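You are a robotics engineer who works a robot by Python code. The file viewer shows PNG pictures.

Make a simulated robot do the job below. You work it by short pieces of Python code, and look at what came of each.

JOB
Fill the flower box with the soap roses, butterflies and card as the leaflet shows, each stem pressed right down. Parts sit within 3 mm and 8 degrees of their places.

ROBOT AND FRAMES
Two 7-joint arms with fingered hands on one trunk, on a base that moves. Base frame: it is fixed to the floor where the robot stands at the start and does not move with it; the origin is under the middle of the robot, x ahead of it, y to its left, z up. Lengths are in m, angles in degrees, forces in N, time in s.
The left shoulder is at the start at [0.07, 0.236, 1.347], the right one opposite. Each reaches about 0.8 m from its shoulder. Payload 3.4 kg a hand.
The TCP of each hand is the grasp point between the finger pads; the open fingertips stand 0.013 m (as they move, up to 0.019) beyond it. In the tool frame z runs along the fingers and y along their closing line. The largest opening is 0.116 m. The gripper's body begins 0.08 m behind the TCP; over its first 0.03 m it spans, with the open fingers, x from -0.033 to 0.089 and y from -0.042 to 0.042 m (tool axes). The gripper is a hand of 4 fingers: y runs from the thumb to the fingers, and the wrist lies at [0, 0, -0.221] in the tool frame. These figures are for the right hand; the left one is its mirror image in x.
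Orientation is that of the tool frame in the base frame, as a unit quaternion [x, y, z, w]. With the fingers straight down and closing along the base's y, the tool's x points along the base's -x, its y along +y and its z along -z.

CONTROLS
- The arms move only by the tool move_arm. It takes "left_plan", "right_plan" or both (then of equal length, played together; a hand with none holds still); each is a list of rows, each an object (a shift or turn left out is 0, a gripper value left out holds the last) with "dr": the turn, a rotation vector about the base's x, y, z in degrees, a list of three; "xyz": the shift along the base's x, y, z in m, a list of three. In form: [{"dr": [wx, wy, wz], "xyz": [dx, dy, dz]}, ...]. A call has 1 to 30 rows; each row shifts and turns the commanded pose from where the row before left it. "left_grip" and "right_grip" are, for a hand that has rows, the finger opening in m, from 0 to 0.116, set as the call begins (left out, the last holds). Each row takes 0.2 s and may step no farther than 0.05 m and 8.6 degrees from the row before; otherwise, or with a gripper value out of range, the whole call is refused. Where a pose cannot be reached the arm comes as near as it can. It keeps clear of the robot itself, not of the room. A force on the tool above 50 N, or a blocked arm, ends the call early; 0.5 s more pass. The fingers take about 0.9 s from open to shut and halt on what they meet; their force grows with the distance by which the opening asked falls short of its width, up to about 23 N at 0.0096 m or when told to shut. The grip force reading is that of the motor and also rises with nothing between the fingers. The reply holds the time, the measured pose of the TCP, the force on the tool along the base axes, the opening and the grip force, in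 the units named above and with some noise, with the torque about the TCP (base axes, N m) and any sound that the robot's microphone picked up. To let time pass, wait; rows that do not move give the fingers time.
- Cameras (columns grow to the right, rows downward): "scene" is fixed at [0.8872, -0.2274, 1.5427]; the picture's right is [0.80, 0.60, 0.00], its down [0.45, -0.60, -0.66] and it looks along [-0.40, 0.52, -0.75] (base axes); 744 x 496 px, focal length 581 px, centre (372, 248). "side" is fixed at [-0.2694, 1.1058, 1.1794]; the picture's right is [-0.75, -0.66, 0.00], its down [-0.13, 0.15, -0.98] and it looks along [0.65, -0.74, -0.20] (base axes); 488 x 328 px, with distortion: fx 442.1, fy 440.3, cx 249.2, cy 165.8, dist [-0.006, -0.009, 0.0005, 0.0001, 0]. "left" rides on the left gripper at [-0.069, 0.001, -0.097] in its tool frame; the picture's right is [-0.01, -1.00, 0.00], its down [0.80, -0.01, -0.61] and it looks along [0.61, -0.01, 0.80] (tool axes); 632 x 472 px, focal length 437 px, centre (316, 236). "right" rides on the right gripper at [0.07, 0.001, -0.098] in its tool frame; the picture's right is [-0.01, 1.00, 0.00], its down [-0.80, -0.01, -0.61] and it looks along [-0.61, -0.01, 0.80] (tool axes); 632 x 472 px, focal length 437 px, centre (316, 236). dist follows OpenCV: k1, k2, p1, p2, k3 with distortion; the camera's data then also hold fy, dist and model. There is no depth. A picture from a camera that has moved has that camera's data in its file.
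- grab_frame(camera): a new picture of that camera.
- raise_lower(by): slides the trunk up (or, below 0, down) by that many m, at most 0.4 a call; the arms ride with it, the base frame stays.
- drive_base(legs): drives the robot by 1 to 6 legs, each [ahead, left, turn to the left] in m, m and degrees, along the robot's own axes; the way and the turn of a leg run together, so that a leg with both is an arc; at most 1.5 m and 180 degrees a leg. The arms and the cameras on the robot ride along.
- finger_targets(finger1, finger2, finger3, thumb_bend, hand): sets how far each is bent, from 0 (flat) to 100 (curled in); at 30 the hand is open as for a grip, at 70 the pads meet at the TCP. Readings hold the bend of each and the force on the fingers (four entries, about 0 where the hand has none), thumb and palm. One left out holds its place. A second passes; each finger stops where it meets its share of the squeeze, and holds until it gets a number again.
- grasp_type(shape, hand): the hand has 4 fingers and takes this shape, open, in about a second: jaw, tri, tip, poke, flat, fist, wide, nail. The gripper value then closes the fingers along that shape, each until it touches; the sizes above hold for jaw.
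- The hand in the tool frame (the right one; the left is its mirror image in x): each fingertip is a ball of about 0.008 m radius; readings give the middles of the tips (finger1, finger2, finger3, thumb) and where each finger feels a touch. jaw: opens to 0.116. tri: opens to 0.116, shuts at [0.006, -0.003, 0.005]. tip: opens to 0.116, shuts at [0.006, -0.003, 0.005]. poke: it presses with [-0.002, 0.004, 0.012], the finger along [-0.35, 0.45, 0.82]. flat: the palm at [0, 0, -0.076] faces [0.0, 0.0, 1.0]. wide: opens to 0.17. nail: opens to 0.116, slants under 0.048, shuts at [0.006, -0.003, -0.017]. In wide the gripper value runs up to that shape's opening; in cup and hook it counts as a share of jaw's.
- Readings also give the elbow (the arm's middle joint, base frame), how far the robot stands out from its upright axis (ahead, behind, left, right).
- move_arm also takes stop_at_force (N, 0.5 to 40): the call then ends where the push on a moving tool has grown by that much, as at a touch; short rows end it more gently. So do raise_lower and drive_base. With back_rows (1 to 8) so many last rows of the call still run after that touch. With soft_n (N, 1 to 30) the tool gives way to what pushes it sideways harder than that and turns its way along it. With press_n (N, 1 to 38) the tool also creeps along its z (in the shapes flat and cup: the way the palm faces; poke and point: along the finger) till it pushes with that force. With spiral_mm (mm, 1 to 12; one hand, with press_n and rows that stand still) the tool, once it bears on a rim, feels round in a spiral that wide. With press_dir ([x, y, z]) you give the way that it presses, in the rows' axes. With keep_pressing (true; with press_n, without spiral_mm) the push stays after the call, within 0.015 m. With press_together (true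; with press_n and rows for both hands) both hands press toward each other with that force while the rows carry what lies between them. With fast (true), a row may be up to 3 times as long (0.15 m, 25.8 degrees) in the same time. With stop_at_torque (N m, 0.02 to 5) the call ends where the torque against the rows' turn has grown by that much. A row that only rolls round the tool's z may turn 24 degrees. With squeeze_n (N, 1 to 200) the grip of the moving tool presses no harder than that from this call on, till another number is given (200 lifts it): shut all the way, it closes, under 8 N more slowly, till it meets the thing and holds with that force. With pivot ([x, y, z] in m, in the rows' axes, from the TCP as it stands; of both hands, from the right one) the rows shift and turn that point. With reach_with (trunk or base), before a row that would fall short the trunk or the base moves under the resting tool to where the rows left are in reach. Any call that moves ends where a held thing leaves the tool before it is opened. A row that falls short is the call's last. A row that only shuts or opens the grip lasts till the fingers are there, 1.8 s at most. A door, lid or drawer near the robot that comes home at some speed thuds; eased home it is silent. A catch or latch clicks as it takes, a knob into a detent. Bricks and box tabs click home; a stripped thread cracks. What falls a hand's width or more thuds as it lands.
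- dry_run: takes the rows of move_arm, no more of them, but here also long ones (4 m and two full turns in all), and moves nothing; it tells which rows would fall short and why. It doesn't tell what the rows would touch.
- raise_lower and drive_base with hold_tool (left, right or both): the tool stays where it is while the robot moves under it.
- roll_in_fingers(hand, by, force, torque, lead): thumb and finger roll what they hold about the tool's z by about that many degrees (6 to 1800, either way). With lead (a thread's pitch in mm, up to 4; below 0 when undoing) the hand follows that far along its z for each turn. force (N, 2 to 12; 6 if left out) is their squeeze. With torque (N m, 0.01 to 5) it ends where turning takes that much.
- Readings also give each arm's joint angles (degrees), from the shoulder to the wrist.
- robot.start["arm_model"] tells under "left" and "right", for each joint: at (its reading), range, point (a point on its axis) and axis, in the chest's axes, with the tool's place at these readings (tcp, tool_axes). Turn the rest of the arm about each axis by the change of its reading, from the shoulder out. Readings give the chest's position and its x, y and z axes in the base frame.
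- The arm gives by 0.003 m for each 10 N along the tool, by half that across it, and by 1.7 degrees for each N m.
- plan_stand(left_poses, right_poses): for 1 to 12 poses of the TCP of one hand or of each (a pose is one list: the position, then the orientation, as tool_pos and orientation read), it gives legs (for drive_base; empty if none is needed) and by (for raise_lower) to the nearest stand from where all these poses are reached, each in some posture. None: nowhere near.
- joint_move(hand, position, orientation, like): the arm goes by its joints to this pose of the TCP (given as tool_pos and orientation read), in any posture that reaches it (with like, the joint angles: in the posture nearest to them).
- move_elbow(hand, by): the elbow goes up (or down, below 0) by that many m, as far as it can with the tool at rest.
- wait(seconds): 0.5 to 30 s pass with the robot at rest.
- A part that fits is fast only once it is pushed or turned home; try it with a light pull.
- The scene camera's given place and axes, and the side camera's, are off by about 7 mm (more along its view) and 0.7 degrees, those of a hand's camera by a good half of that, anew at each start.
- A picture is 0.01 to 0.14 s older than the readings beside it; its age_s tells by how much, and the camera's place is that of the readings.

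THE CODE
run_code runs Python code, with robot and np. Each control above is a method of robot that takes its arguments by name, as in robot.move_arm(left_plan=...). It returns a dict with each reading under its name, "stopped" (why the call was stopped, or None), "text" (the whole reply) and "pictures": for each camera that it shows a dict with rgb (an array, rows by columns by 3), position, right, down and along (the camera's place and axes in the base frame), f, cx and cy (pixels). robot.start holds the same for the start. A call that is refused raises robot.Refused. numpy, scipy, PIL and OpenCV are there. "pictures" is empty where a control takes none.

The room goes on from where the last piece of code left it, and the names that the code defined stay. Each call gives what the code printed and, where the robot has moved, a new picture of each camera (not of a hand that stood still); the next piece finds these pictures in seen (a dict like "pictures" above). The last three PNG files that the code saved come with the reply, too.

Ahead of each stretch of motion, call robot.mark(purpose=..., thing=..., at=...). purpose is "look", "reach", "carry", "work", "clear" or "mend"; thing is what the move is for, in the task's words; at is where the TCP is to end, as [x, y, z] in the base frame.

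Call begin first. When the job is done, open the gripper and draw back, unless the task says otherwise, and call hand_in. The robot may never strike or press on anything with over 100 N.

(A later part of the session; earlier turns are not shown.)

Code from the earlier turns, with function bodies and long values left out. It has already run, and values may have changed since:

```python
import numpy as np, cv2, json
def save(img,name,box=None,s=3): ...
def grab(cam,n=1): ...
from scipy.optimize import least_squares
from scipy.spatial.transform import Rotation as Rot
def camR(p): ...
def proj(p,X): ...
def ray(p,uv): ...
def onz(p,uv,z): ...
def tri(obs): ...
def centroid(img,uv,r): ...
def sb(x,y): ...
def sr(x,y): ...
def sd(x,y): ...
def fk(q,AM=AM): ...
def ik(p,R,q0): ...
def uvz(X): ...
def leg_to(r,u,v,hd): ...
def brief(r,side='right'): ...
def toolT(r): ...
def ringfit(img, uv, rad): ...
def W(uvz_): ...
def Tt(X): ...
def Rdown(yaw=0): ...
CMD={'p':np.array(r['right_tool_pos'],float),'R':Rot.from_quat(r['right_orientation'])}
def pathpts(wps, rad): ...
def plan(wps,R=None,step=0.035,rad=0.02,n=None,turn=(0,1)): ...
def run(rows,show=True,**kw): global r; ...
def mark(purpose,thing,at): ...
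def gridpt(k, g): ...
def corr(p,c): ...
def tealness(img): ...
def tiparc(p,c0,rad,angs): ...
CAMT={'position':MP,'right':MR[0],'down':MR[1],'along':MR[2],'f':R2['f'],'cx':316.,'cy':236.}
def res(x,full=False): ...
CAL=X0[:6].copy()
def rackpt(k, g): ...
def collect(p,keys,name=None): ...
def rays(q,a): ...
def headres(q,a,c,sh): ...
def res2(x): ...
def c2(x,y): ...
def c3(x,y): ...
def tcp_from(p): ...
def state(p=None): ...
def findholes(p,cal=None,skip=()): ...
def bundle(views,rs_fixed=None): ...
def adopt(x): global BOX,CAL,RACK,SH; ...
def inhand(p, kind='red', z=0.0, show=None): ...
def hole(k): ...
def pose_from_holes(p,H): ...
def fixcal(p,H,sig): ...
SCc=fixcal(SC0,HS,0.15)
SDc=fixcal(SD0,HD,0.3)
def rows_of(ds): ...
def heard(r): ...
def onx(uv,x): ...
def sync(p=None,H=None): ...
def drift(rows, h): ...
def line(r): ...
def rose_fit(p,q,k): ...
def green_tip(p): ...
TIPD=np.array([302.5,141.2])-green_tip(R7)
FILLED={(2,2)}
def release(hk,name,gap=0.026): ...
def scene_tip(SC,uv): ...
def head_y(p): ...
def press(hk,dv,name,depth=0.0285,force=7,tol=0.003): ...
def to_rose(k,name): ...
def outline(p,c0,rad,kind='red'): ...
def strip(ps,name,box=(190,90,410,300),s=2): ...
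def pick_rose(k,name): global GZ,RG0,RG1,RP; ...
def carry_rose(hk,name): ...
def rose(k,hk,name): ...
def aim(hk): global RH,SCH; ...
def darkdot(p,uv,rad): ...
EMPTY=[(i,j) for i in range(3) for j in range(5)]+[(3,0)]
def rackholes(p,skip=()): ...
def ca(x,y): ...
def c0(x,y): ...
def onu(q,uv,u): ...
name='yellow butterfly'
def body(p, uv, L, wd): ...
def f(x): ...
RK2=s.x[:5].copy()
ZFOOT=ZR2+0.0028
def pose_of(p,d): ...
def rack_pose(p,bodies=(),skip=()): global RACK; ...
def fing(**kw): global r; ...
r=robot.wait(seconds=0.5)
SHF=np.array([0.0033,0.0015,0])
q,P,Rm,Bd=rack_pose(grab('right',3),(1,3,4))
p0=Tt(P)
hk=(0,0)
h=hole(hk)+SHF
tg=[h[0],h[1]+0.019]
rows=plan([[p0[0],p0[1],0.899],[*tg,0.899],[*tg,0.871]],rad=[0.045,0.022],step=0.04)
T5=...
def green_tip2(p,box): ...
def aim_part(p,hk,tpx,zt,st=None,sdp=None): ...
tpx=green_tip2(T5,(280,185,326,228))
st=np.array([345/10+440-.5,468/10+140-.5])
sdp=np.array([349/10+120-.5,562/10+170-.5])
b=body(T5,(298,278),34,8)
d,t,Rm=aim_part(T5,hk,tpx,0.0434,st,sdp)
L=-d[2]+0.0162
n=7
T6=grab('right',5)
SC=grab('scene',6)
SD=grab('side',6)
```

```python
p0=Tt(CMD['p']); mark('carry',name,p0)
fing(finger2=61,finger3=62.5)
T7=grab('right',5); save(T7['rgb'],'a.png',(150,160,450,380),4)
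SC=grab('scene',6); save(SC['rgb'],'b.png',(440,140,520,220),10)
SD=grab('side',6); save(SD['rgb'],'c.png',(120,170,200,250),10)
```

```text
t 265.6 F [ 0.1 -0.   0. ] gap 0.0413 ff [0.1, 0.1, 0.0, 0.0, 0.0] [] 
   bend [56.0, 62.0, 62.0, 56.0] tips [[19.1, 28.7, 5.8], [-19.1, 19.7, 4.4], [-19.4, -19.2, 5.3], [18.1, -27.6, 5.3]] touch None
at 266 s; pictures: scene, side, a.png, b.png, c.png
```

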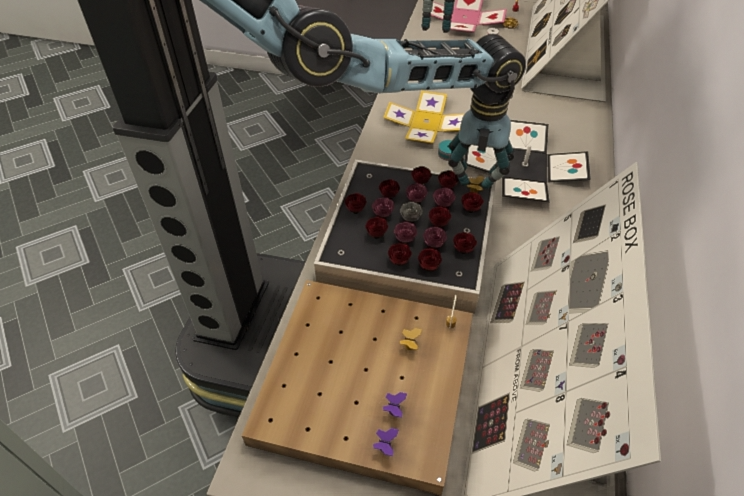

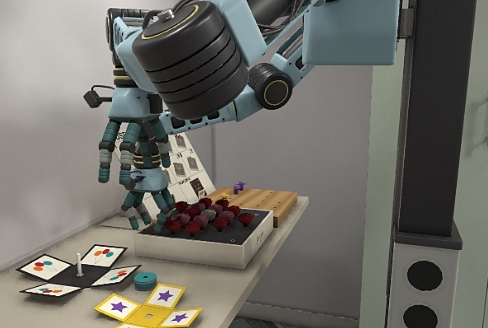

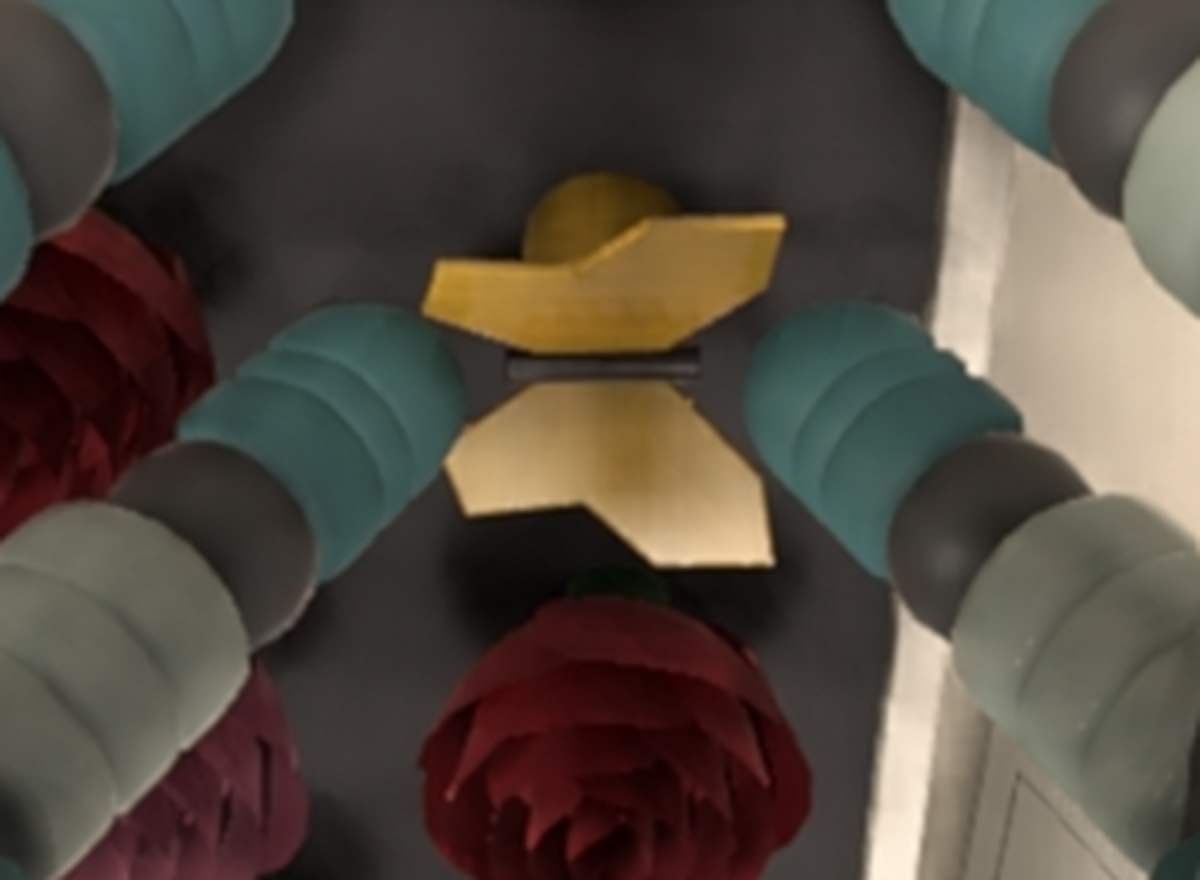

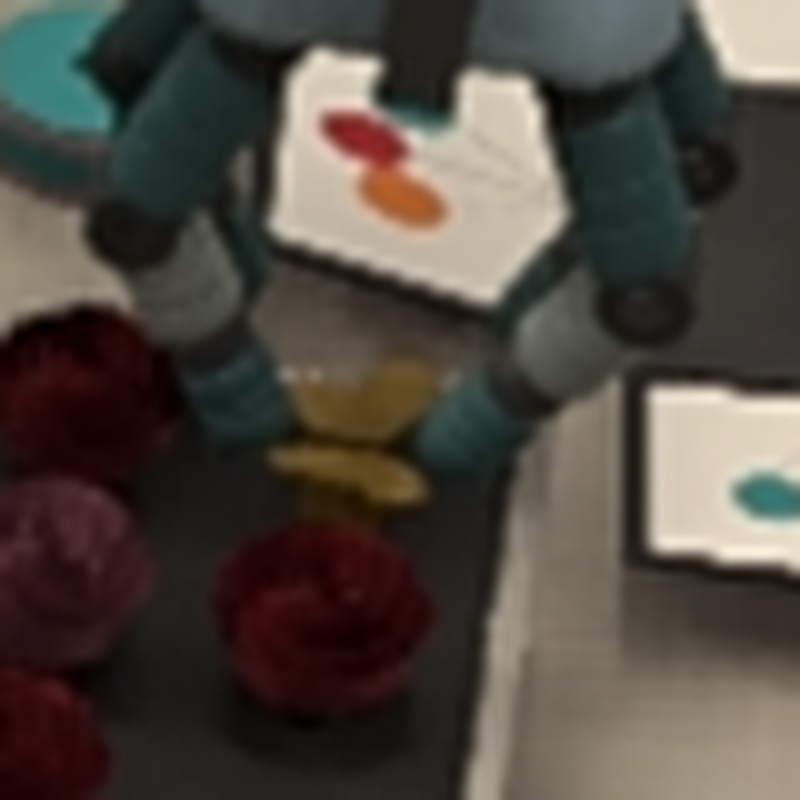

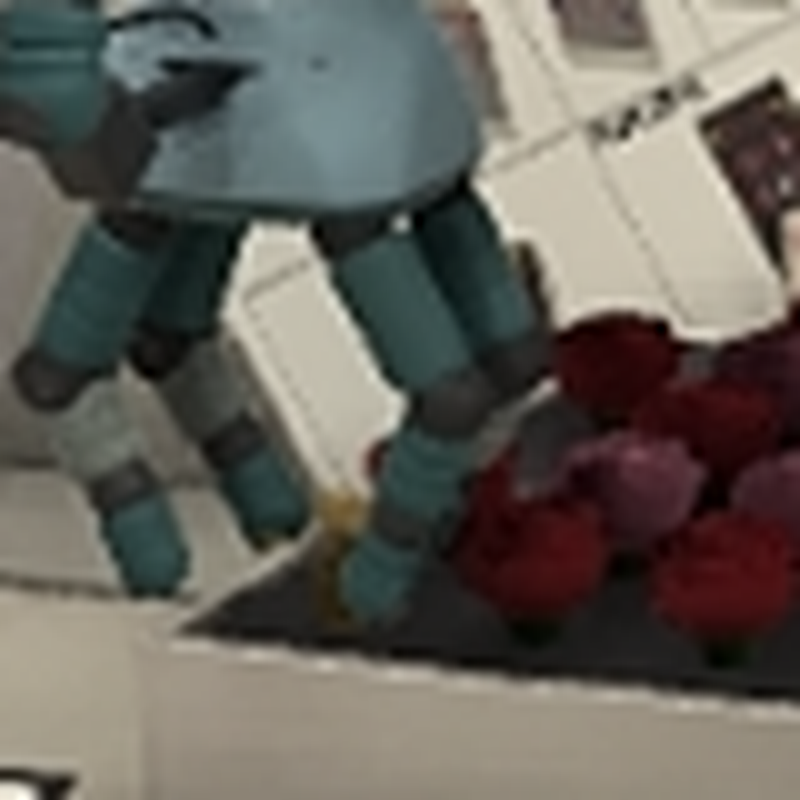

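```python
b=body(T7,(299.5,250.8),30,7); bt=(lambda d:corr(CAMT,CAL)['position']+d*(-0.0185-corr(CAMT,CAL)['position'][0])/d[0])(ray(corr(CAMT,CAL),b[0])); print(b,(bt*1000).round(1))
mark('work',name+' (press the stem down)',[p0[0],p0[1],p0[2]+0.002])
run(rows_of([[0,0.0003,0.005],[0,0.0002,0.005]]),show=False); line(r)
run(rows_of([[0,0,0]]*2+[[0,0,-0.002]]*8),right_grip=0.0,stop_at_force=7); line(r); print(r['right_fingertips'],r.get('right_touch'))
T8=grab('right',5); save(T8['rgb'],'a.png',(150,120,450,380),4)
SC=grab('scene',6); save(SC['rgb'],'b.png',(440,140,520,220),10)
```

```text
(array([299.87388088, 251.59291843]), np.float64(-0.9173413663447239), np.float64(70.88541193220432), np.float64(10.796472416391232)) [-18.5  -0.5   9. ]
   t 266.5 F [ 0.5 -0.1  0.2] gap 0.0413 ff [0.0, 0.1, 0.0, 0.0, 0.0] [] 
t 269.4 uvz [0.7185 0.2525 0.8469] rot [ -0.1   -0.15 -89.82] F(uvz) [-0.6  0.5  1.3] T [-0.04, -0.02, -0.04] gap 0.0 grip 7.8 ff [0.1, 0.0, 0.0, 0.0, 0.0, 0.0] stop stopped in row 7 (right hand): the force on the tool changed by as much as was asked; the commanded pose now lies on the row's line, as far along as the tool got
   >> right joints allow a turn about the tool's z of: [50.0, -220.0]
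   >> heard: snap
   >> stopped in row 7 (right hand): the force on the tool changed by as much as was asked; the commanded pose now lies on the row's line, as far along as the tool got
   cmd [0.7185 0.2525 0.8469] elbow [0.49 0.06 1.14] q [36.4, -9.4, -43.8, 45.7, 19.8, -79.4, 37.1]
   t 269.4 F [-0.6  0.5  1.3] gap 0.0 ff [0.1, 0.0, 0.0, 0.0, 0.0] ['heard: snap'] stopped in row 7 (right hand): the force on the tool changed
[[0.0192, 0.0072, 0.0049], [-0.0191, 0.0054, 0.0054], [-0.0198, -0.0041, 0.0046], [0.0185, -0.0047, 0.0038]] None
at 269 s; pictures: scene, right, side, a.png, b.png
```

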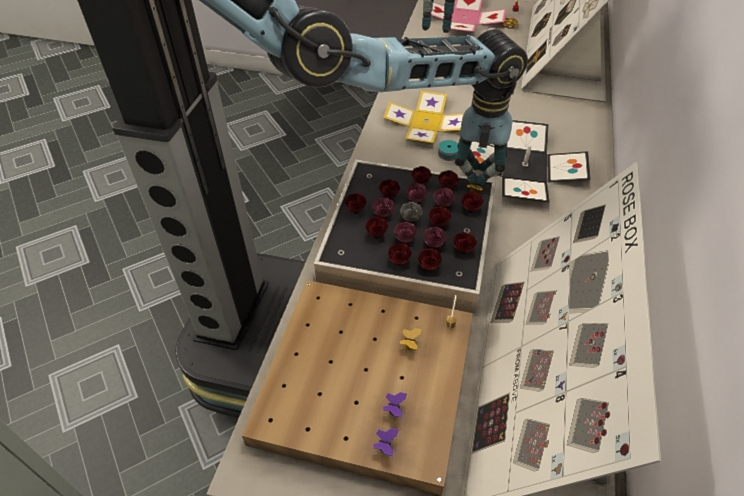

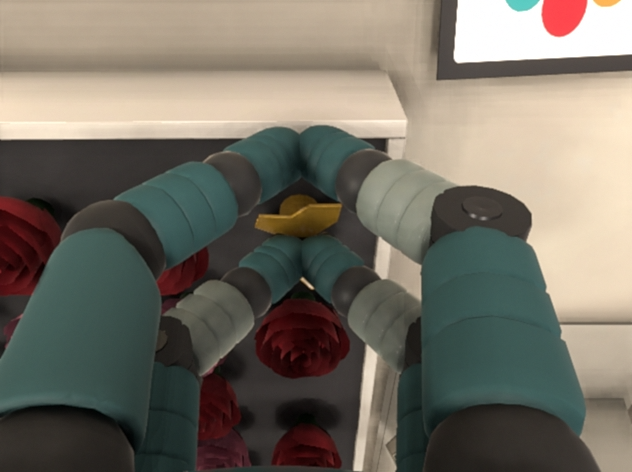

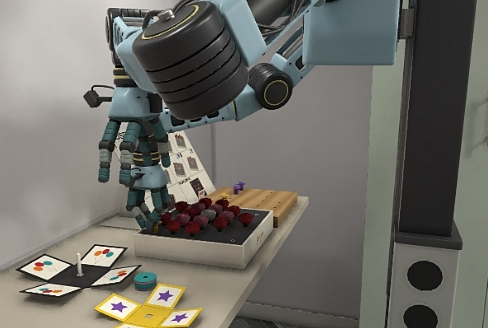

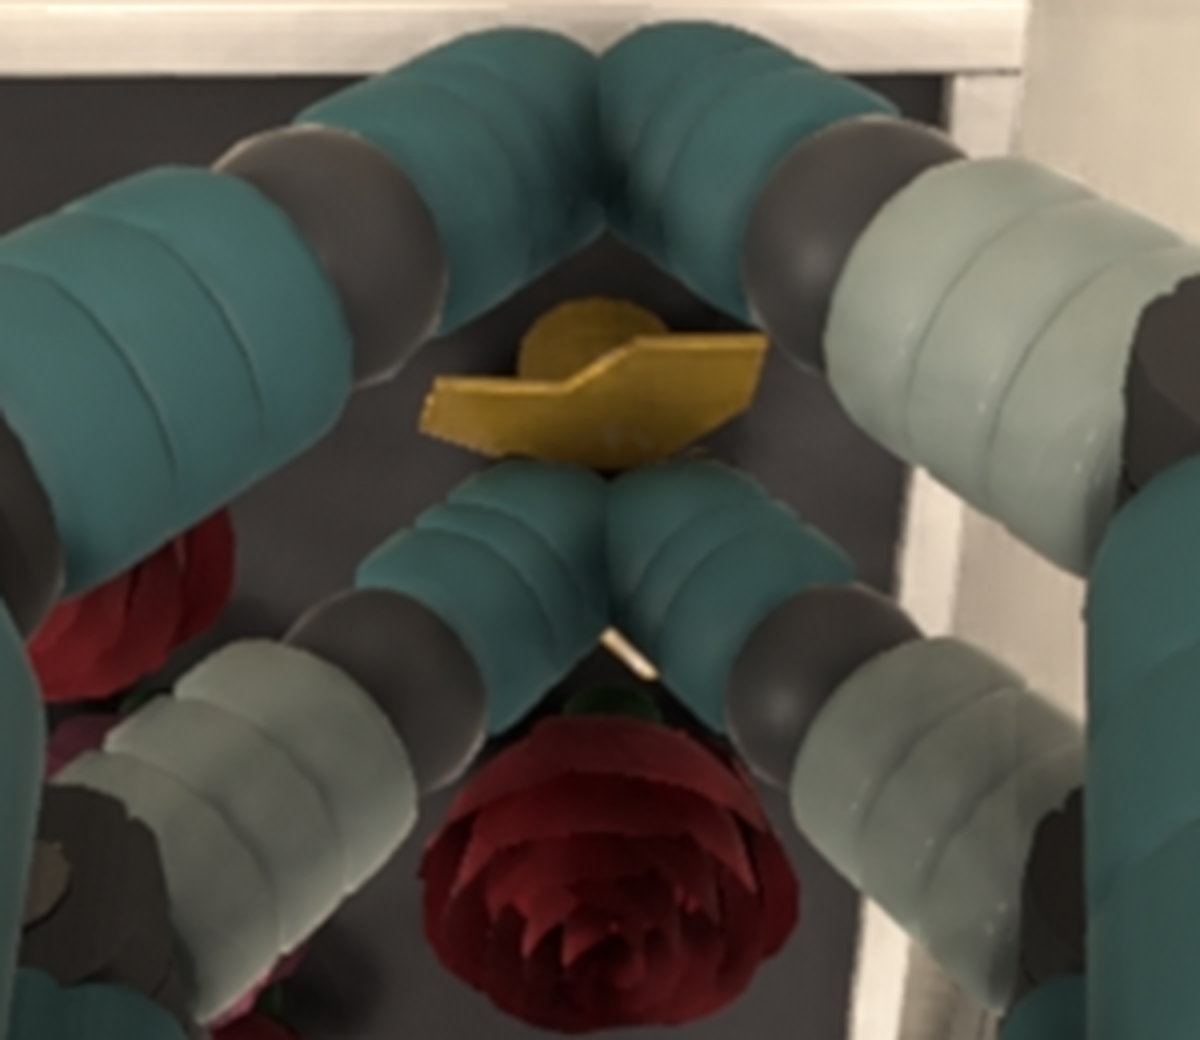

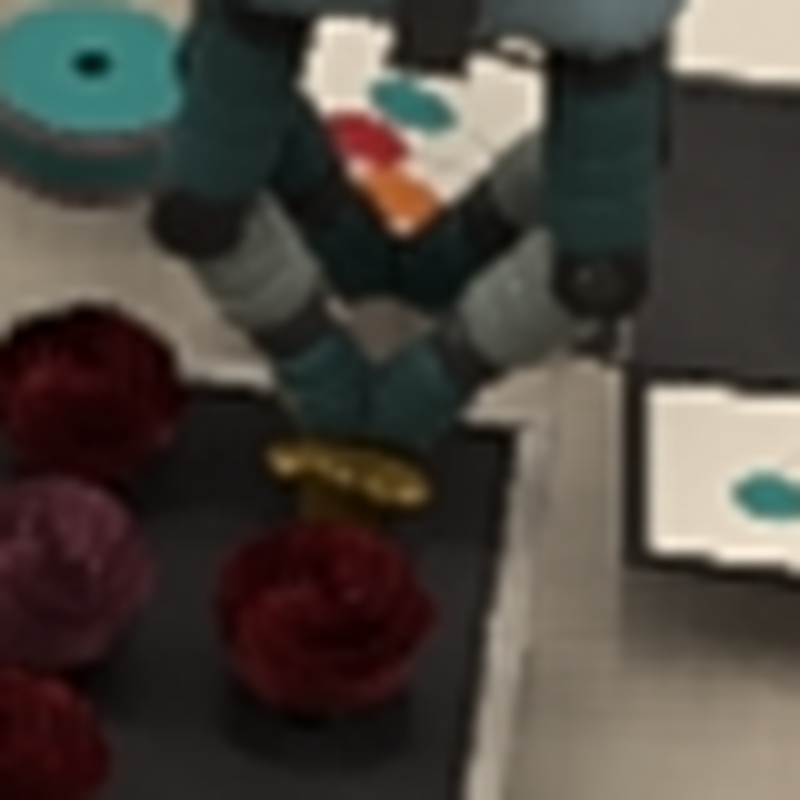

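```python
FILLED.add((0,0)); CMD['R']=Rdown(-90)
def to_bfly(j,px,name,zc,up=0.885):
    # px: tool x of the pinching pair
    p0=Tt(CMD['p']); c=rackpt((3,j),RK2); tgt=np.array([c[0],c[1]-px,ZFOOT+zc+0.0044])
    mark('reach',name,tgt)
    rows=plan([[p0[0],p0[1],up],[tgt[0],tgt[1],0.872],[tgt[0],tgt[1],0.850]],Rdown(-90),rad=[0.02,0.02],step=0.04,turn=(0.2,0.9))
    run(rows,show=False); line(r); assert not r['stopped'] and not heard(r)
    return tgt
def down_bfly(j,px,tgt,zc,left,gap=0.036):
    global TA,TB
    TA=grab('right',4); q,P,Rm,Bd=rack_pose(TA,left); CMD['p']=P.copy(); d=tgt-Tt(P); print('   to go',(d*1000).round(1)); assert np.linalg.norm(d[:2])<0.007
    run(rows_of([[d[0]*.5,d[1]*.5,d[2]*.1],[d[0]*.5,d[1]*.5,d[2]*.17],[0,0,d[2]*.22],[0,0,d[2]*.22],[0,0,d[2]*.18],[0,0,d[2]*.11]]),show=False,right_grip=gap); line(r)
    TB=grab('right',4); q,P,Rm,Bd=rack_pose(TB,left); CMD['p']=P.copy(); c=rackpt((3,j),RK2)
    e=Rm.T@(W([c[0],c[1],ZFOOT+zc])-P); print('   bead in tool',(e*1000).round(1)); return e
EMPTY+= [(3,2)]
CMD['p']=CMD['p']+W(SHF)
tgt=to_bfly(1,0.019,name,0.009); e=down_bfly(1,0.019,tgt,0.009,(1,3,4))
save(TA['rgb'],'a.png',None,1.5); save(TB['rgb'],'b.png',None,2)
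```

```text
t 273.5 F [ 0.2 -0.1 -0.5] gap 0.0 ff [0.1, 0.0, 0.0, 0.0, 0.1] [] 
   rack pose from [(2, 1), (3, 2)] {1: np.float64(-0.0), 3: np.float64(2.8), 4: np.float64(-0.3)} d [ 0.1 -0.7  0.4] cost 3.9
   to go [  2.2  -0.2 -40.4]
   t 275.2 F [-0.5 -0.3  0.3] gap 0.0363 ff [0.1, 0.0, 0.1, 0.0, 0.1] [] 
   rack pose from [(2, 1), (2, 4), (3, 2)] {1: np.float64(0.1), 3: np.float64(0.8)} d [ 0.4 -0.7 -2. ] cost 18.4
   bead in tool [17.9 -0.8  5.5]
at 275 s; pictures: scene, right, side, a.png, b.png
```

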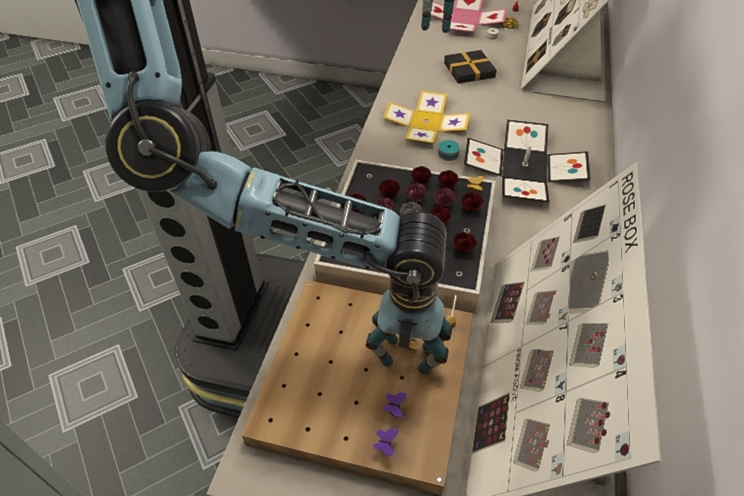

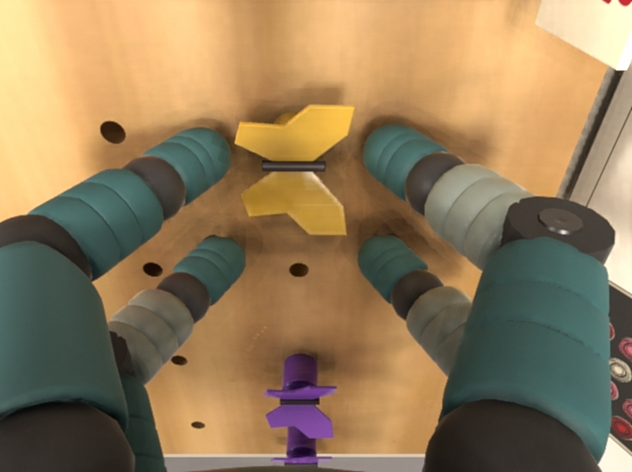

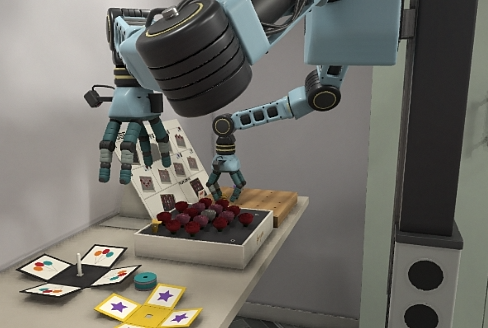

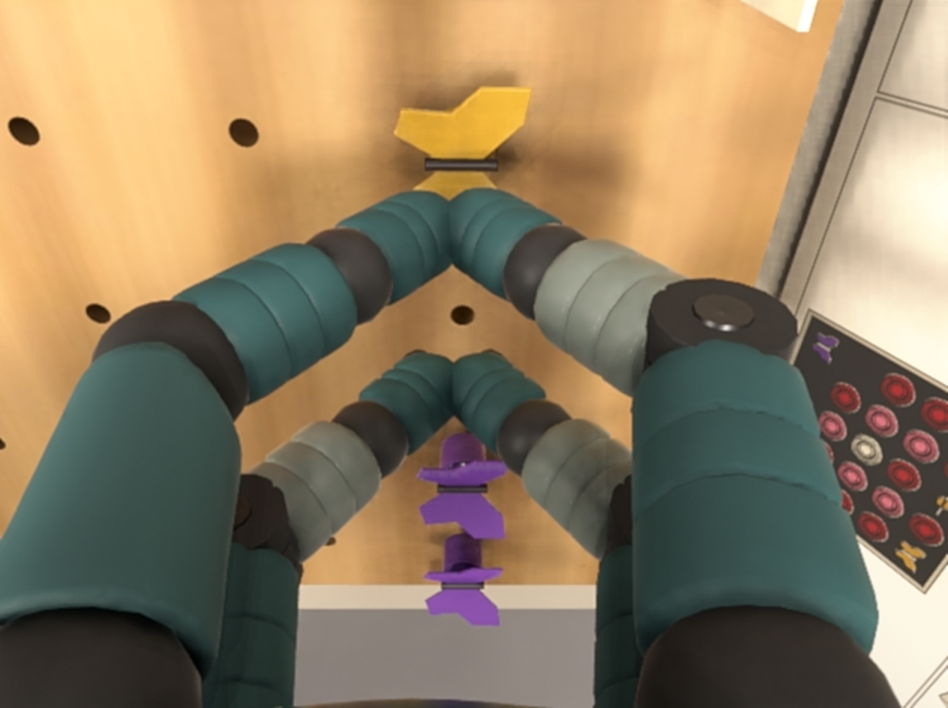

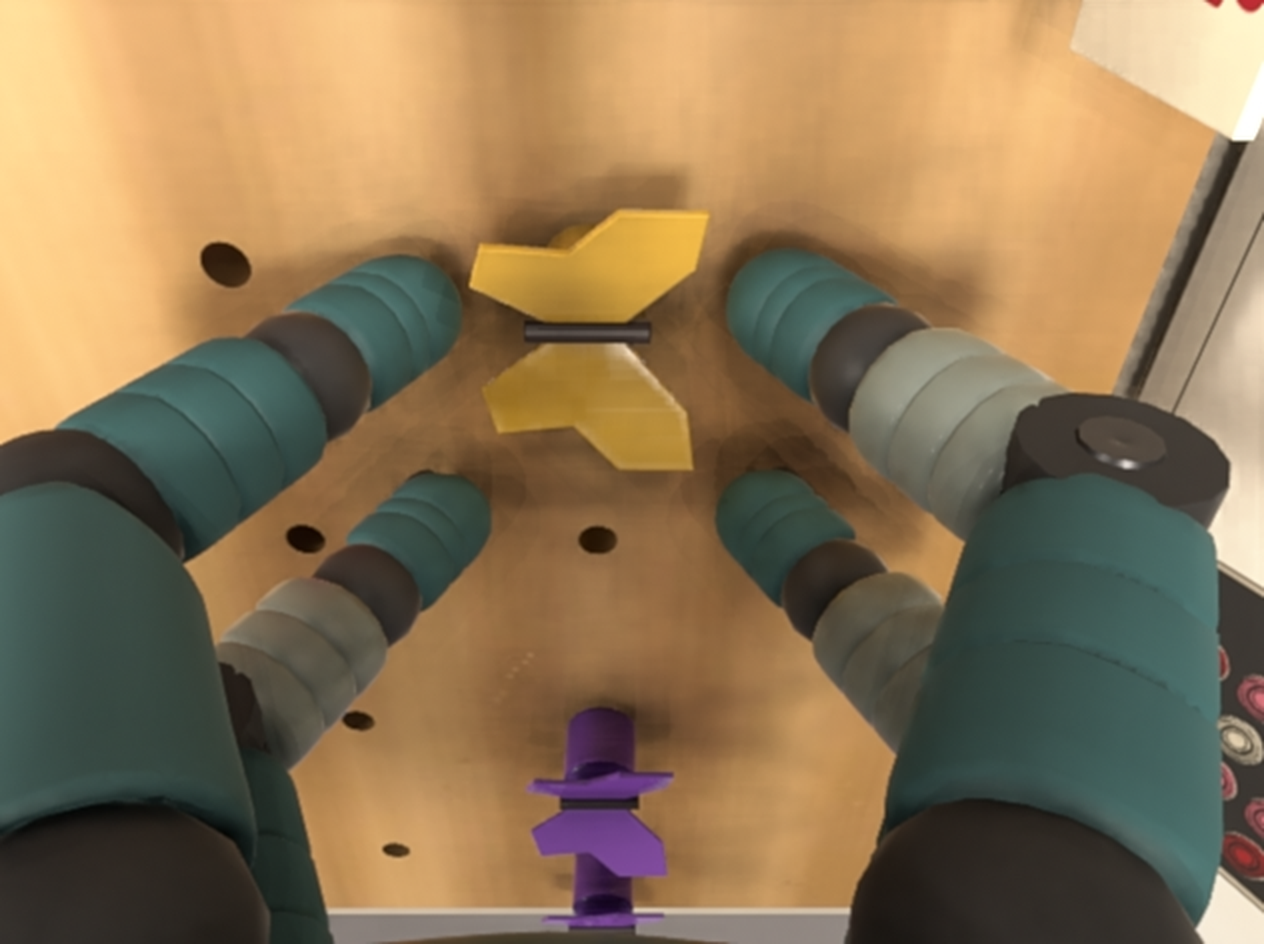

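```python
fing(finger1=74,thumb_bend=74)
tc=r.get('right_touch'); assert tc and tc[0] is not None and tc[3] is not None
def carry_part(hk,px,name,zlook=0.874,ztrav=0.899):
    p0=Tt(CMD['p']); h=hole(hk)+SHF; tg=[h[0],h[1]-px]
    rows=[{'xyz':[0,0,0]}]+plan([[p0[0],p0[1],ztrav],[*tg,ztrav],[*tg,zlook]],rad=[0.045,min(0.022,ztrav-zlook)],step=0.04)
    assert drift(rows,0.034)<0.001
    mark('carry',name,[*tg,0.835]); run(rows,show=False); line(r); print('   ',r['right_fingertips'],r.get('right_touch')); assert not r['stopped']
hk=(0,4); carry_part(hk,0.019,name)
T5=grab('right',5); save(T5['rgb'],'a.png',(150,30,450,310),4)
SC=grab('scene',6); save(SC['rgb'],'b.png',(420,220,500,300),10)
SD=grab('side',6); save(SD['rgb'],'c.png',(150,160,230,240),10)
```

```text
t 276.5 F [-0.5 -0.1 -0. ] gap 0.0118 ff [2.8, 0.0, 0.1, 0.0, 4.8] [] 
   bend [65.0, 58.0, 58.0, 68.0] tips [[18.7, 16.8, 4.4], [-18.7, 26.0, 4.8], [-19.2, -26.2, 4.7], [17.9, -11.1, 5.3]] touch [[0.0203, 0.0096, 0.0039], None, None, [0.0191, -0.005, 0.0048]]
   t 279.7 F [-0.3 -0.2  0.6] gap 0.0118 ff [4.2, 0.0, 0.1, 0.0, 4.2] [] 
    [[0.0181, 0.0177, 0.0039], [-0.0187, 0.026, 0.0048], [-0.0192, -0.0262, 0.0047], [0.0168, -0.0099, 0.0056]] [[0.0196, 0.0114, 0.0043], None, None, [0.0188, -0.0046, 0.0048]]
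at 280 s; pictures: scene, right, side, a.png, b.png, c.png
```

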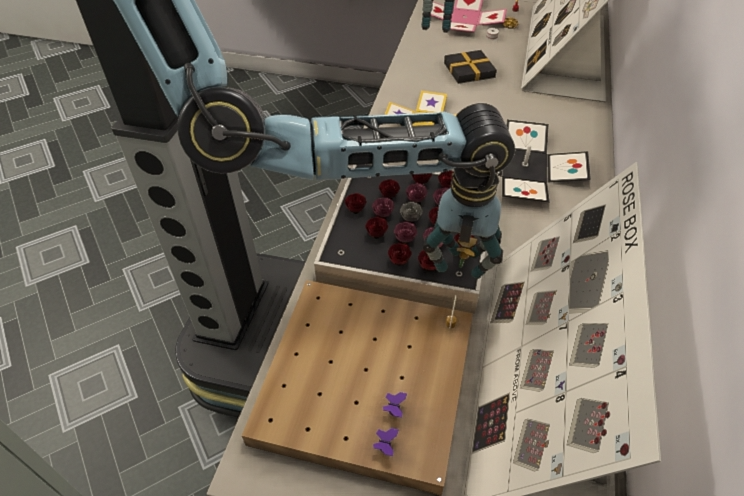

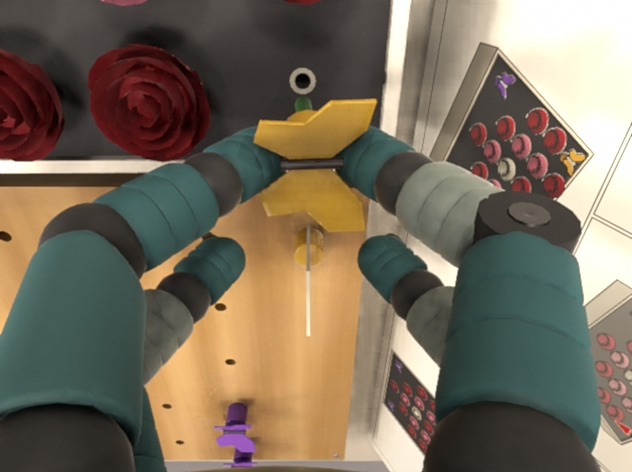

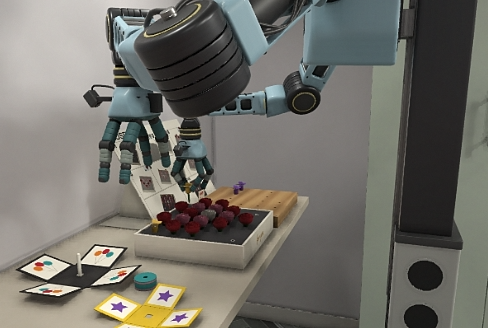

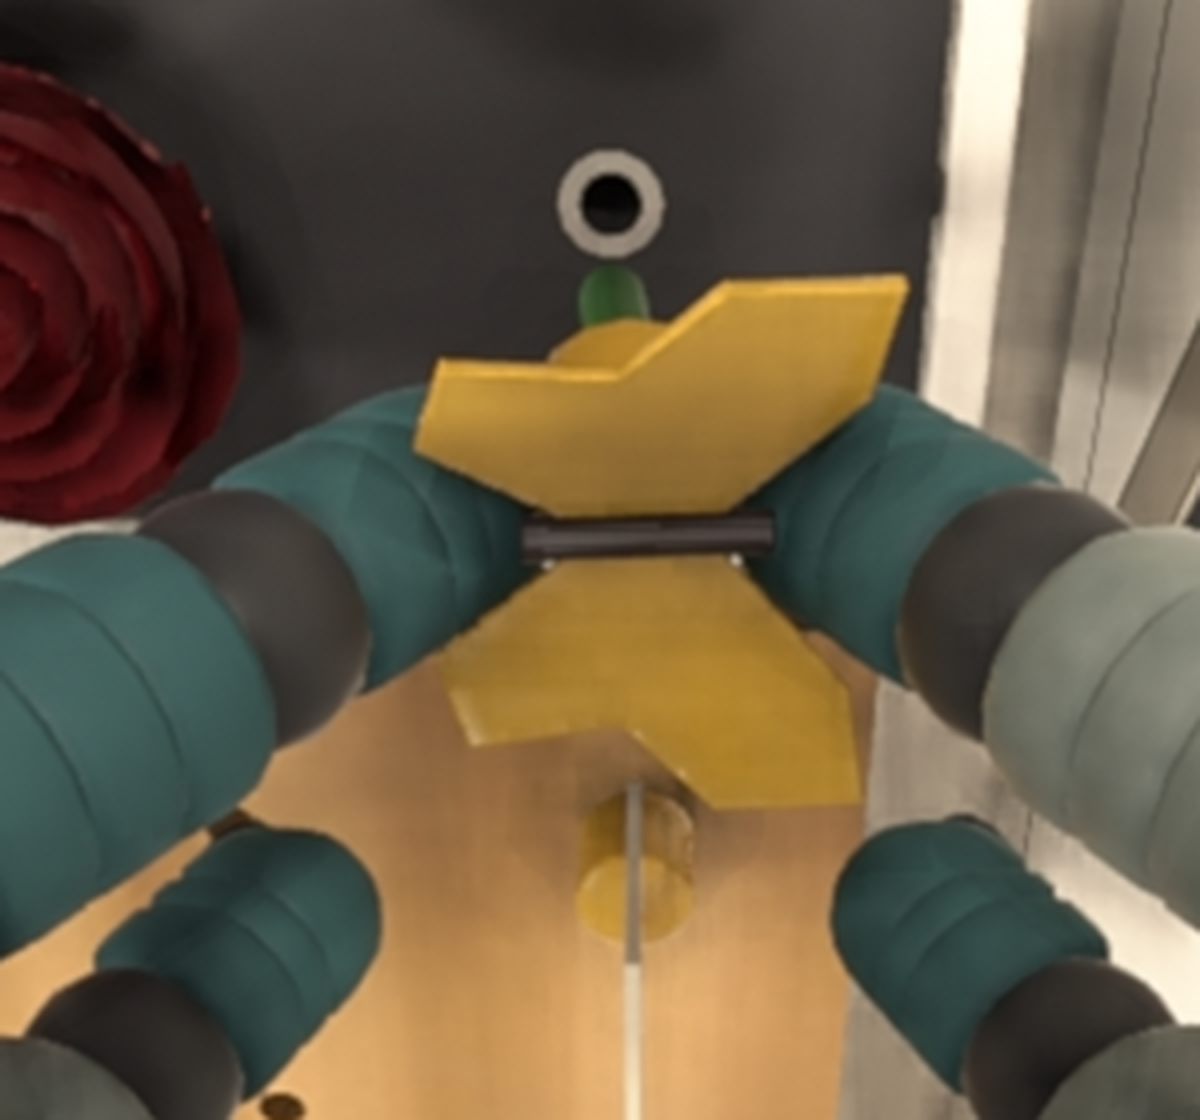

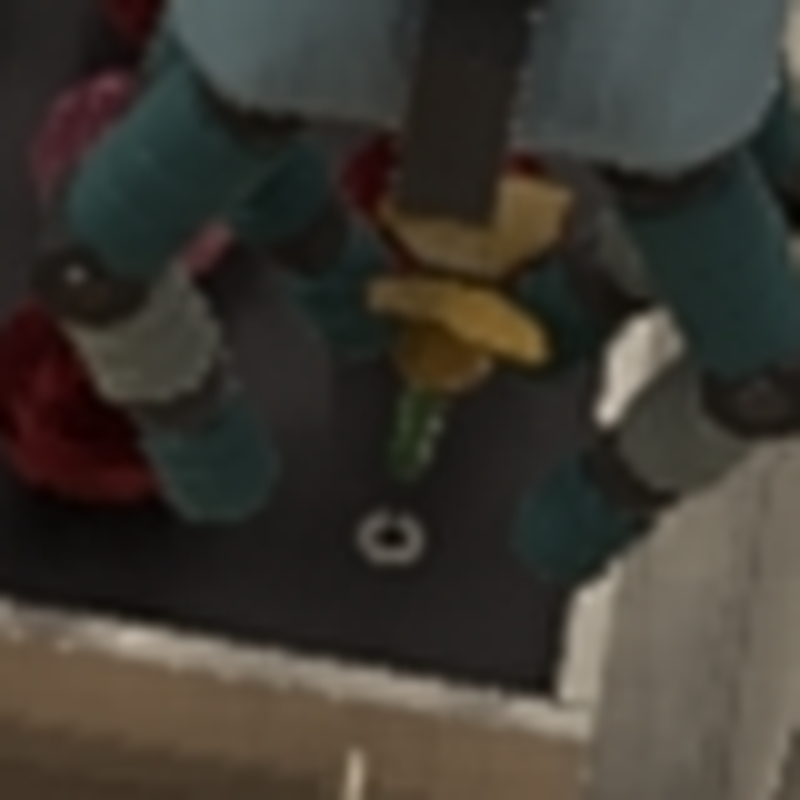

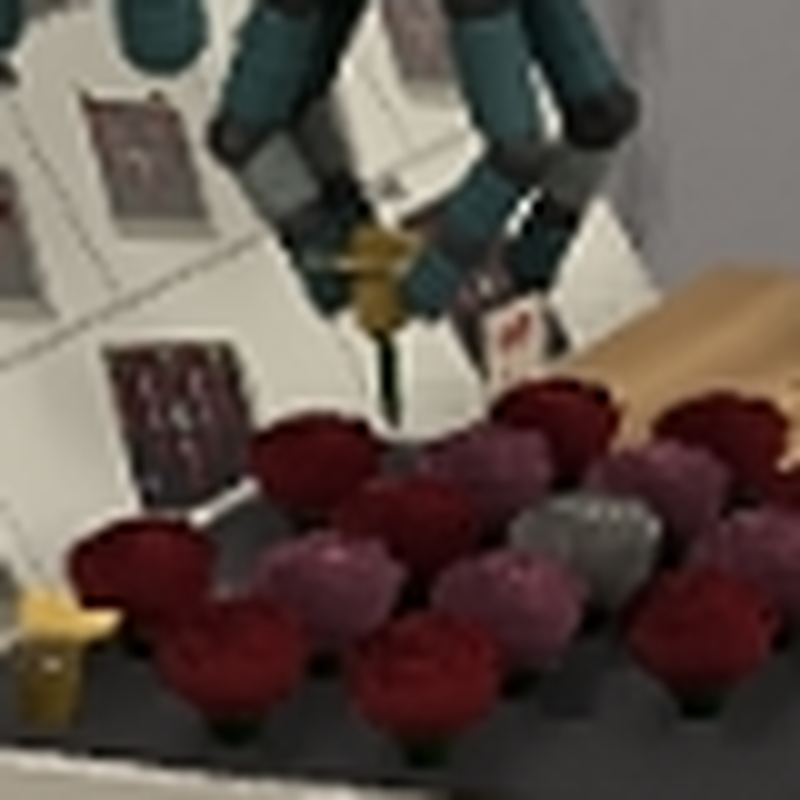

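```python
tpx=green_tip2(T5,(285,90,325,115)); print(tpx)
st=np.array([403/10+420-.5,482/10+220-.5]); sdp=np.array([394/10+150-.5,428/10+160-.5])
d,t,Rm=aim_part(T5,hk,tpx+[0,0.8],0.0447,st,sdp)
pc=np.array([0.0188,0.0035,0.0047]); ax=(t-pc)/np.linalg.norm(t-pc); print('axis',ax.round(3))
a=Tt(Rm@ax); depth=0.0162
n1=4; n2=4
ds=[[d[0]/2*(i<2),d[1]/2*(i<2),(d[2]-0.002)/n1] for i in range(n1)]+[list(a/abs(a[2])*(depth-0.002)/n2)]*n2
print(np.round(np.array(ds)*1000,1))
run(rows_of(ds),stop_at_force=3); line(r); print(r['right_fingertips'],r.get('right_touch'))
T6=grab('right',5); save(T6['rgb'],'a.png',(100,30,450,290),4)
SC=grab('scene',6); save(SC['rgb'],'b.png',(420,220,500,300),10)
```

```text
[301.90109027  95.7       ]
   ring [302.2  80.4] shift [-3.7 -2.  -0.1] tip in hand [20.3  0.6 44.8] to go [ -0.2   0.5 -15.4] res [-0.  -0.  -0.1 -0.2 -0.1  0.1 -0.2 -0.4 -0.1  0.6] tilt/yaw [-0.  -0.   0.3]
axis [ 0.038 -0.073  0.997]
[[-0.1  0.2 -4.3]
 [-0.1  0.2 -4.3]
 [-0.   0.  -4.3]
 [-0.   0.  -4.3]
 [-0.3  0.1 -3.6]
 [-0.3  0.1 -3.6]
 [-0.3  0.1 -3.6]
 [-0.3  0.1 -3.6]]
t 281.9 uvz [0.7151 0.0177 0.8423] rot [  0.12   0.03 -89.82] F(uvz) [-0.3  0.5 -0.1] T [0.03, 0.01, 0.0] gap 0.0118 grip 4.0 ff [4.1, 0.1, 0.0, 0.1, 4.3, 0.0] stop None
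   >> right joints allow a turn about the tool's z of: [180.0, -210.0]
   cmd [0.7153 0.0178 0.8411] elbow [ 0.45 -0.09  1.12] q [23.9, 21.4, -32.3, 69.9, 31.2, -82.4, 19.6]
   t 281.9 F [-0.3  0.5 -0.1] gap 0.0118 ff [4.1, 0.1, 0.0, 0.1, 4.3] [] 
[[0.0181, 0.0177, 0.0039], [-0.0187, 0.026, 0.0048], [-0.0192, -0.0262, 0.0047], [0.0168, -0.0099, 0.0056]] [[0.02, 0.0112, 0.0038], None, None, [0.0192, -0.0049, 0.0053]]
at 282 s; pictures: scene, right, side, a.png, b.png
```

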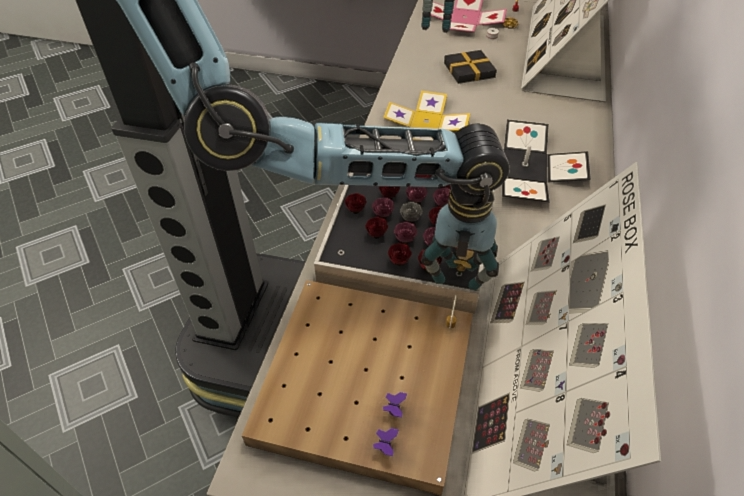

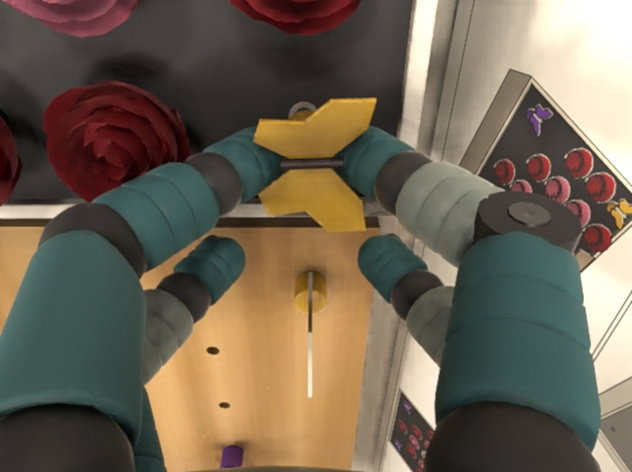

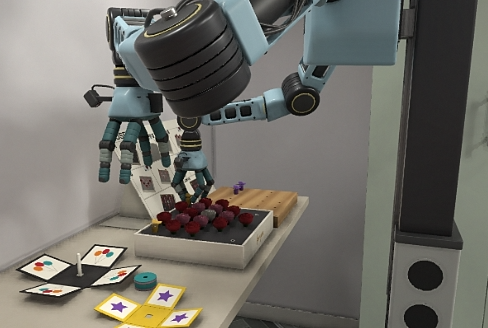

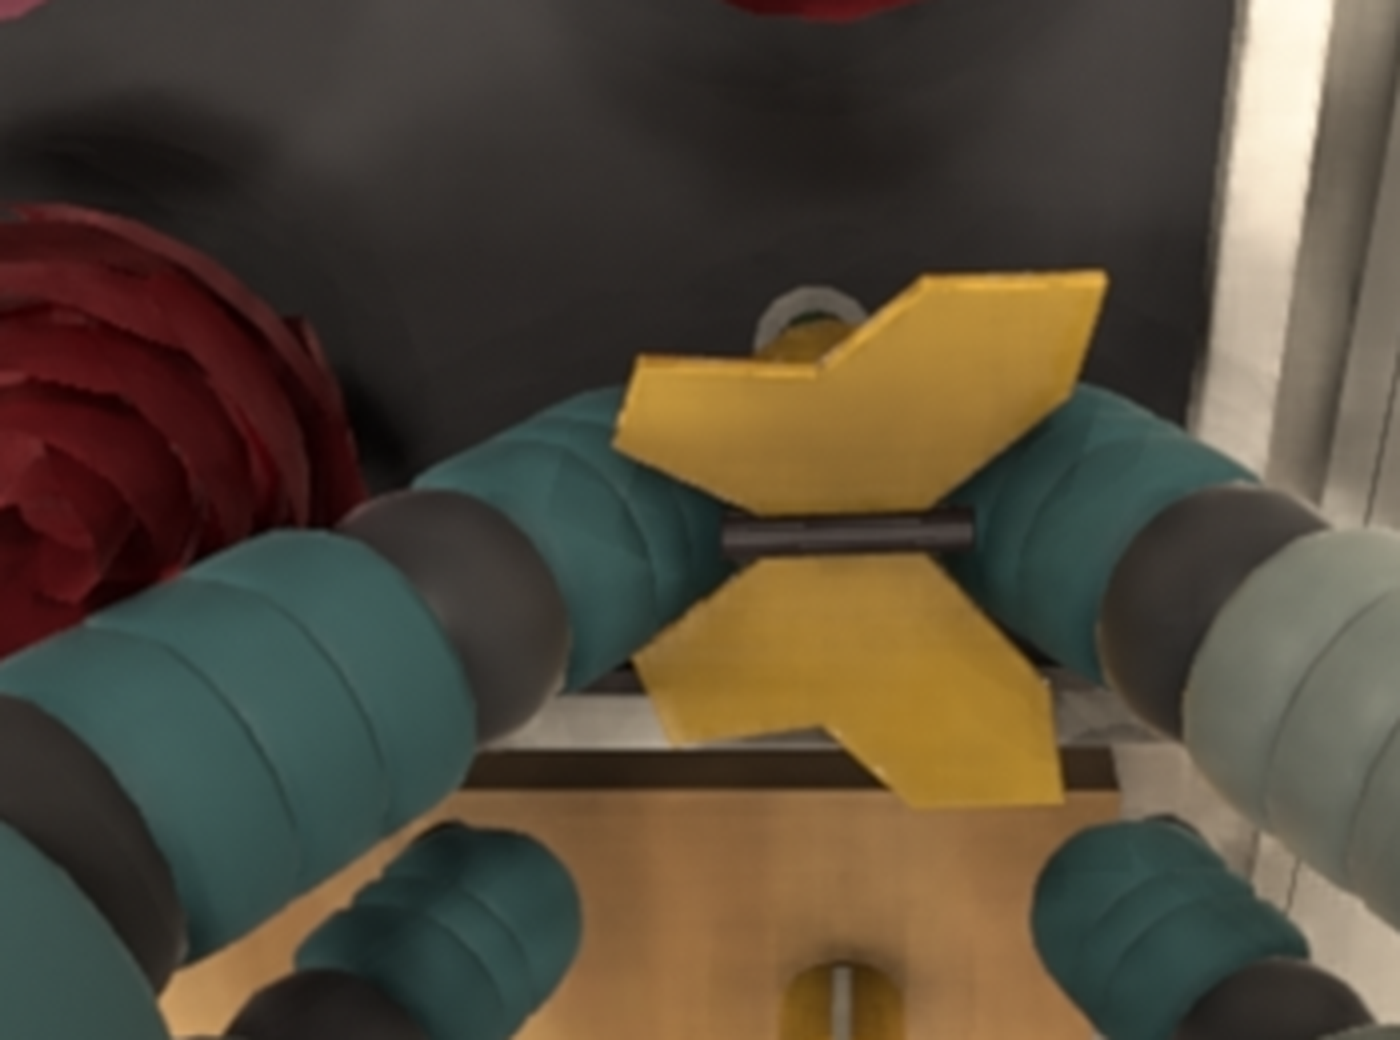

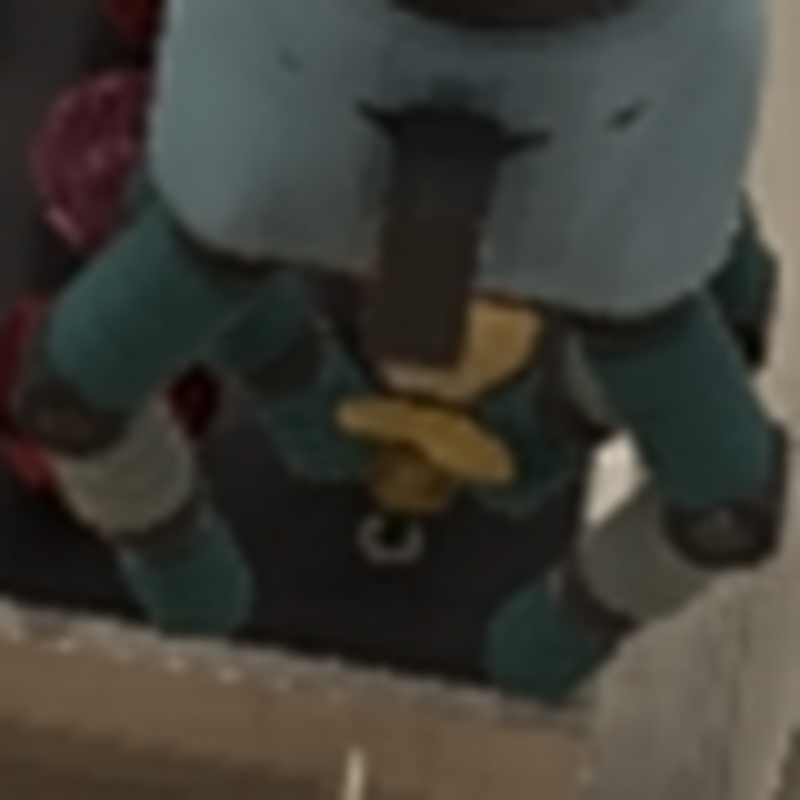

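```python
p0=Tt(CMD['p']); mark('carry',name,p0)
fing(finger1=59.5,thumb_bend=63.5)
T7=grab('right',5); save(T7['rgb'],'a.png',(150,50,450,270),4)
SC=grab('scene',6); save(SC['rgb'],'b.png',(420,220,500,300),10)
```

```text
t 282.8 F [-0.1 -0.1  0. ] gap 0.027 ff [0.1, 0.0, 0.1, 0.1, 0.0] [] 
   bend [59.0, 58.0, 58.0, 63.0] tips [[19.5, 24.0, 5.3], [-18.7, 26.0, 4.8], [-19.2, -26.2, 4.7], [17.9, -18.0, 5.5]] touch None
at 283 s; pictures: scene, right, side, a.png, b.png
```

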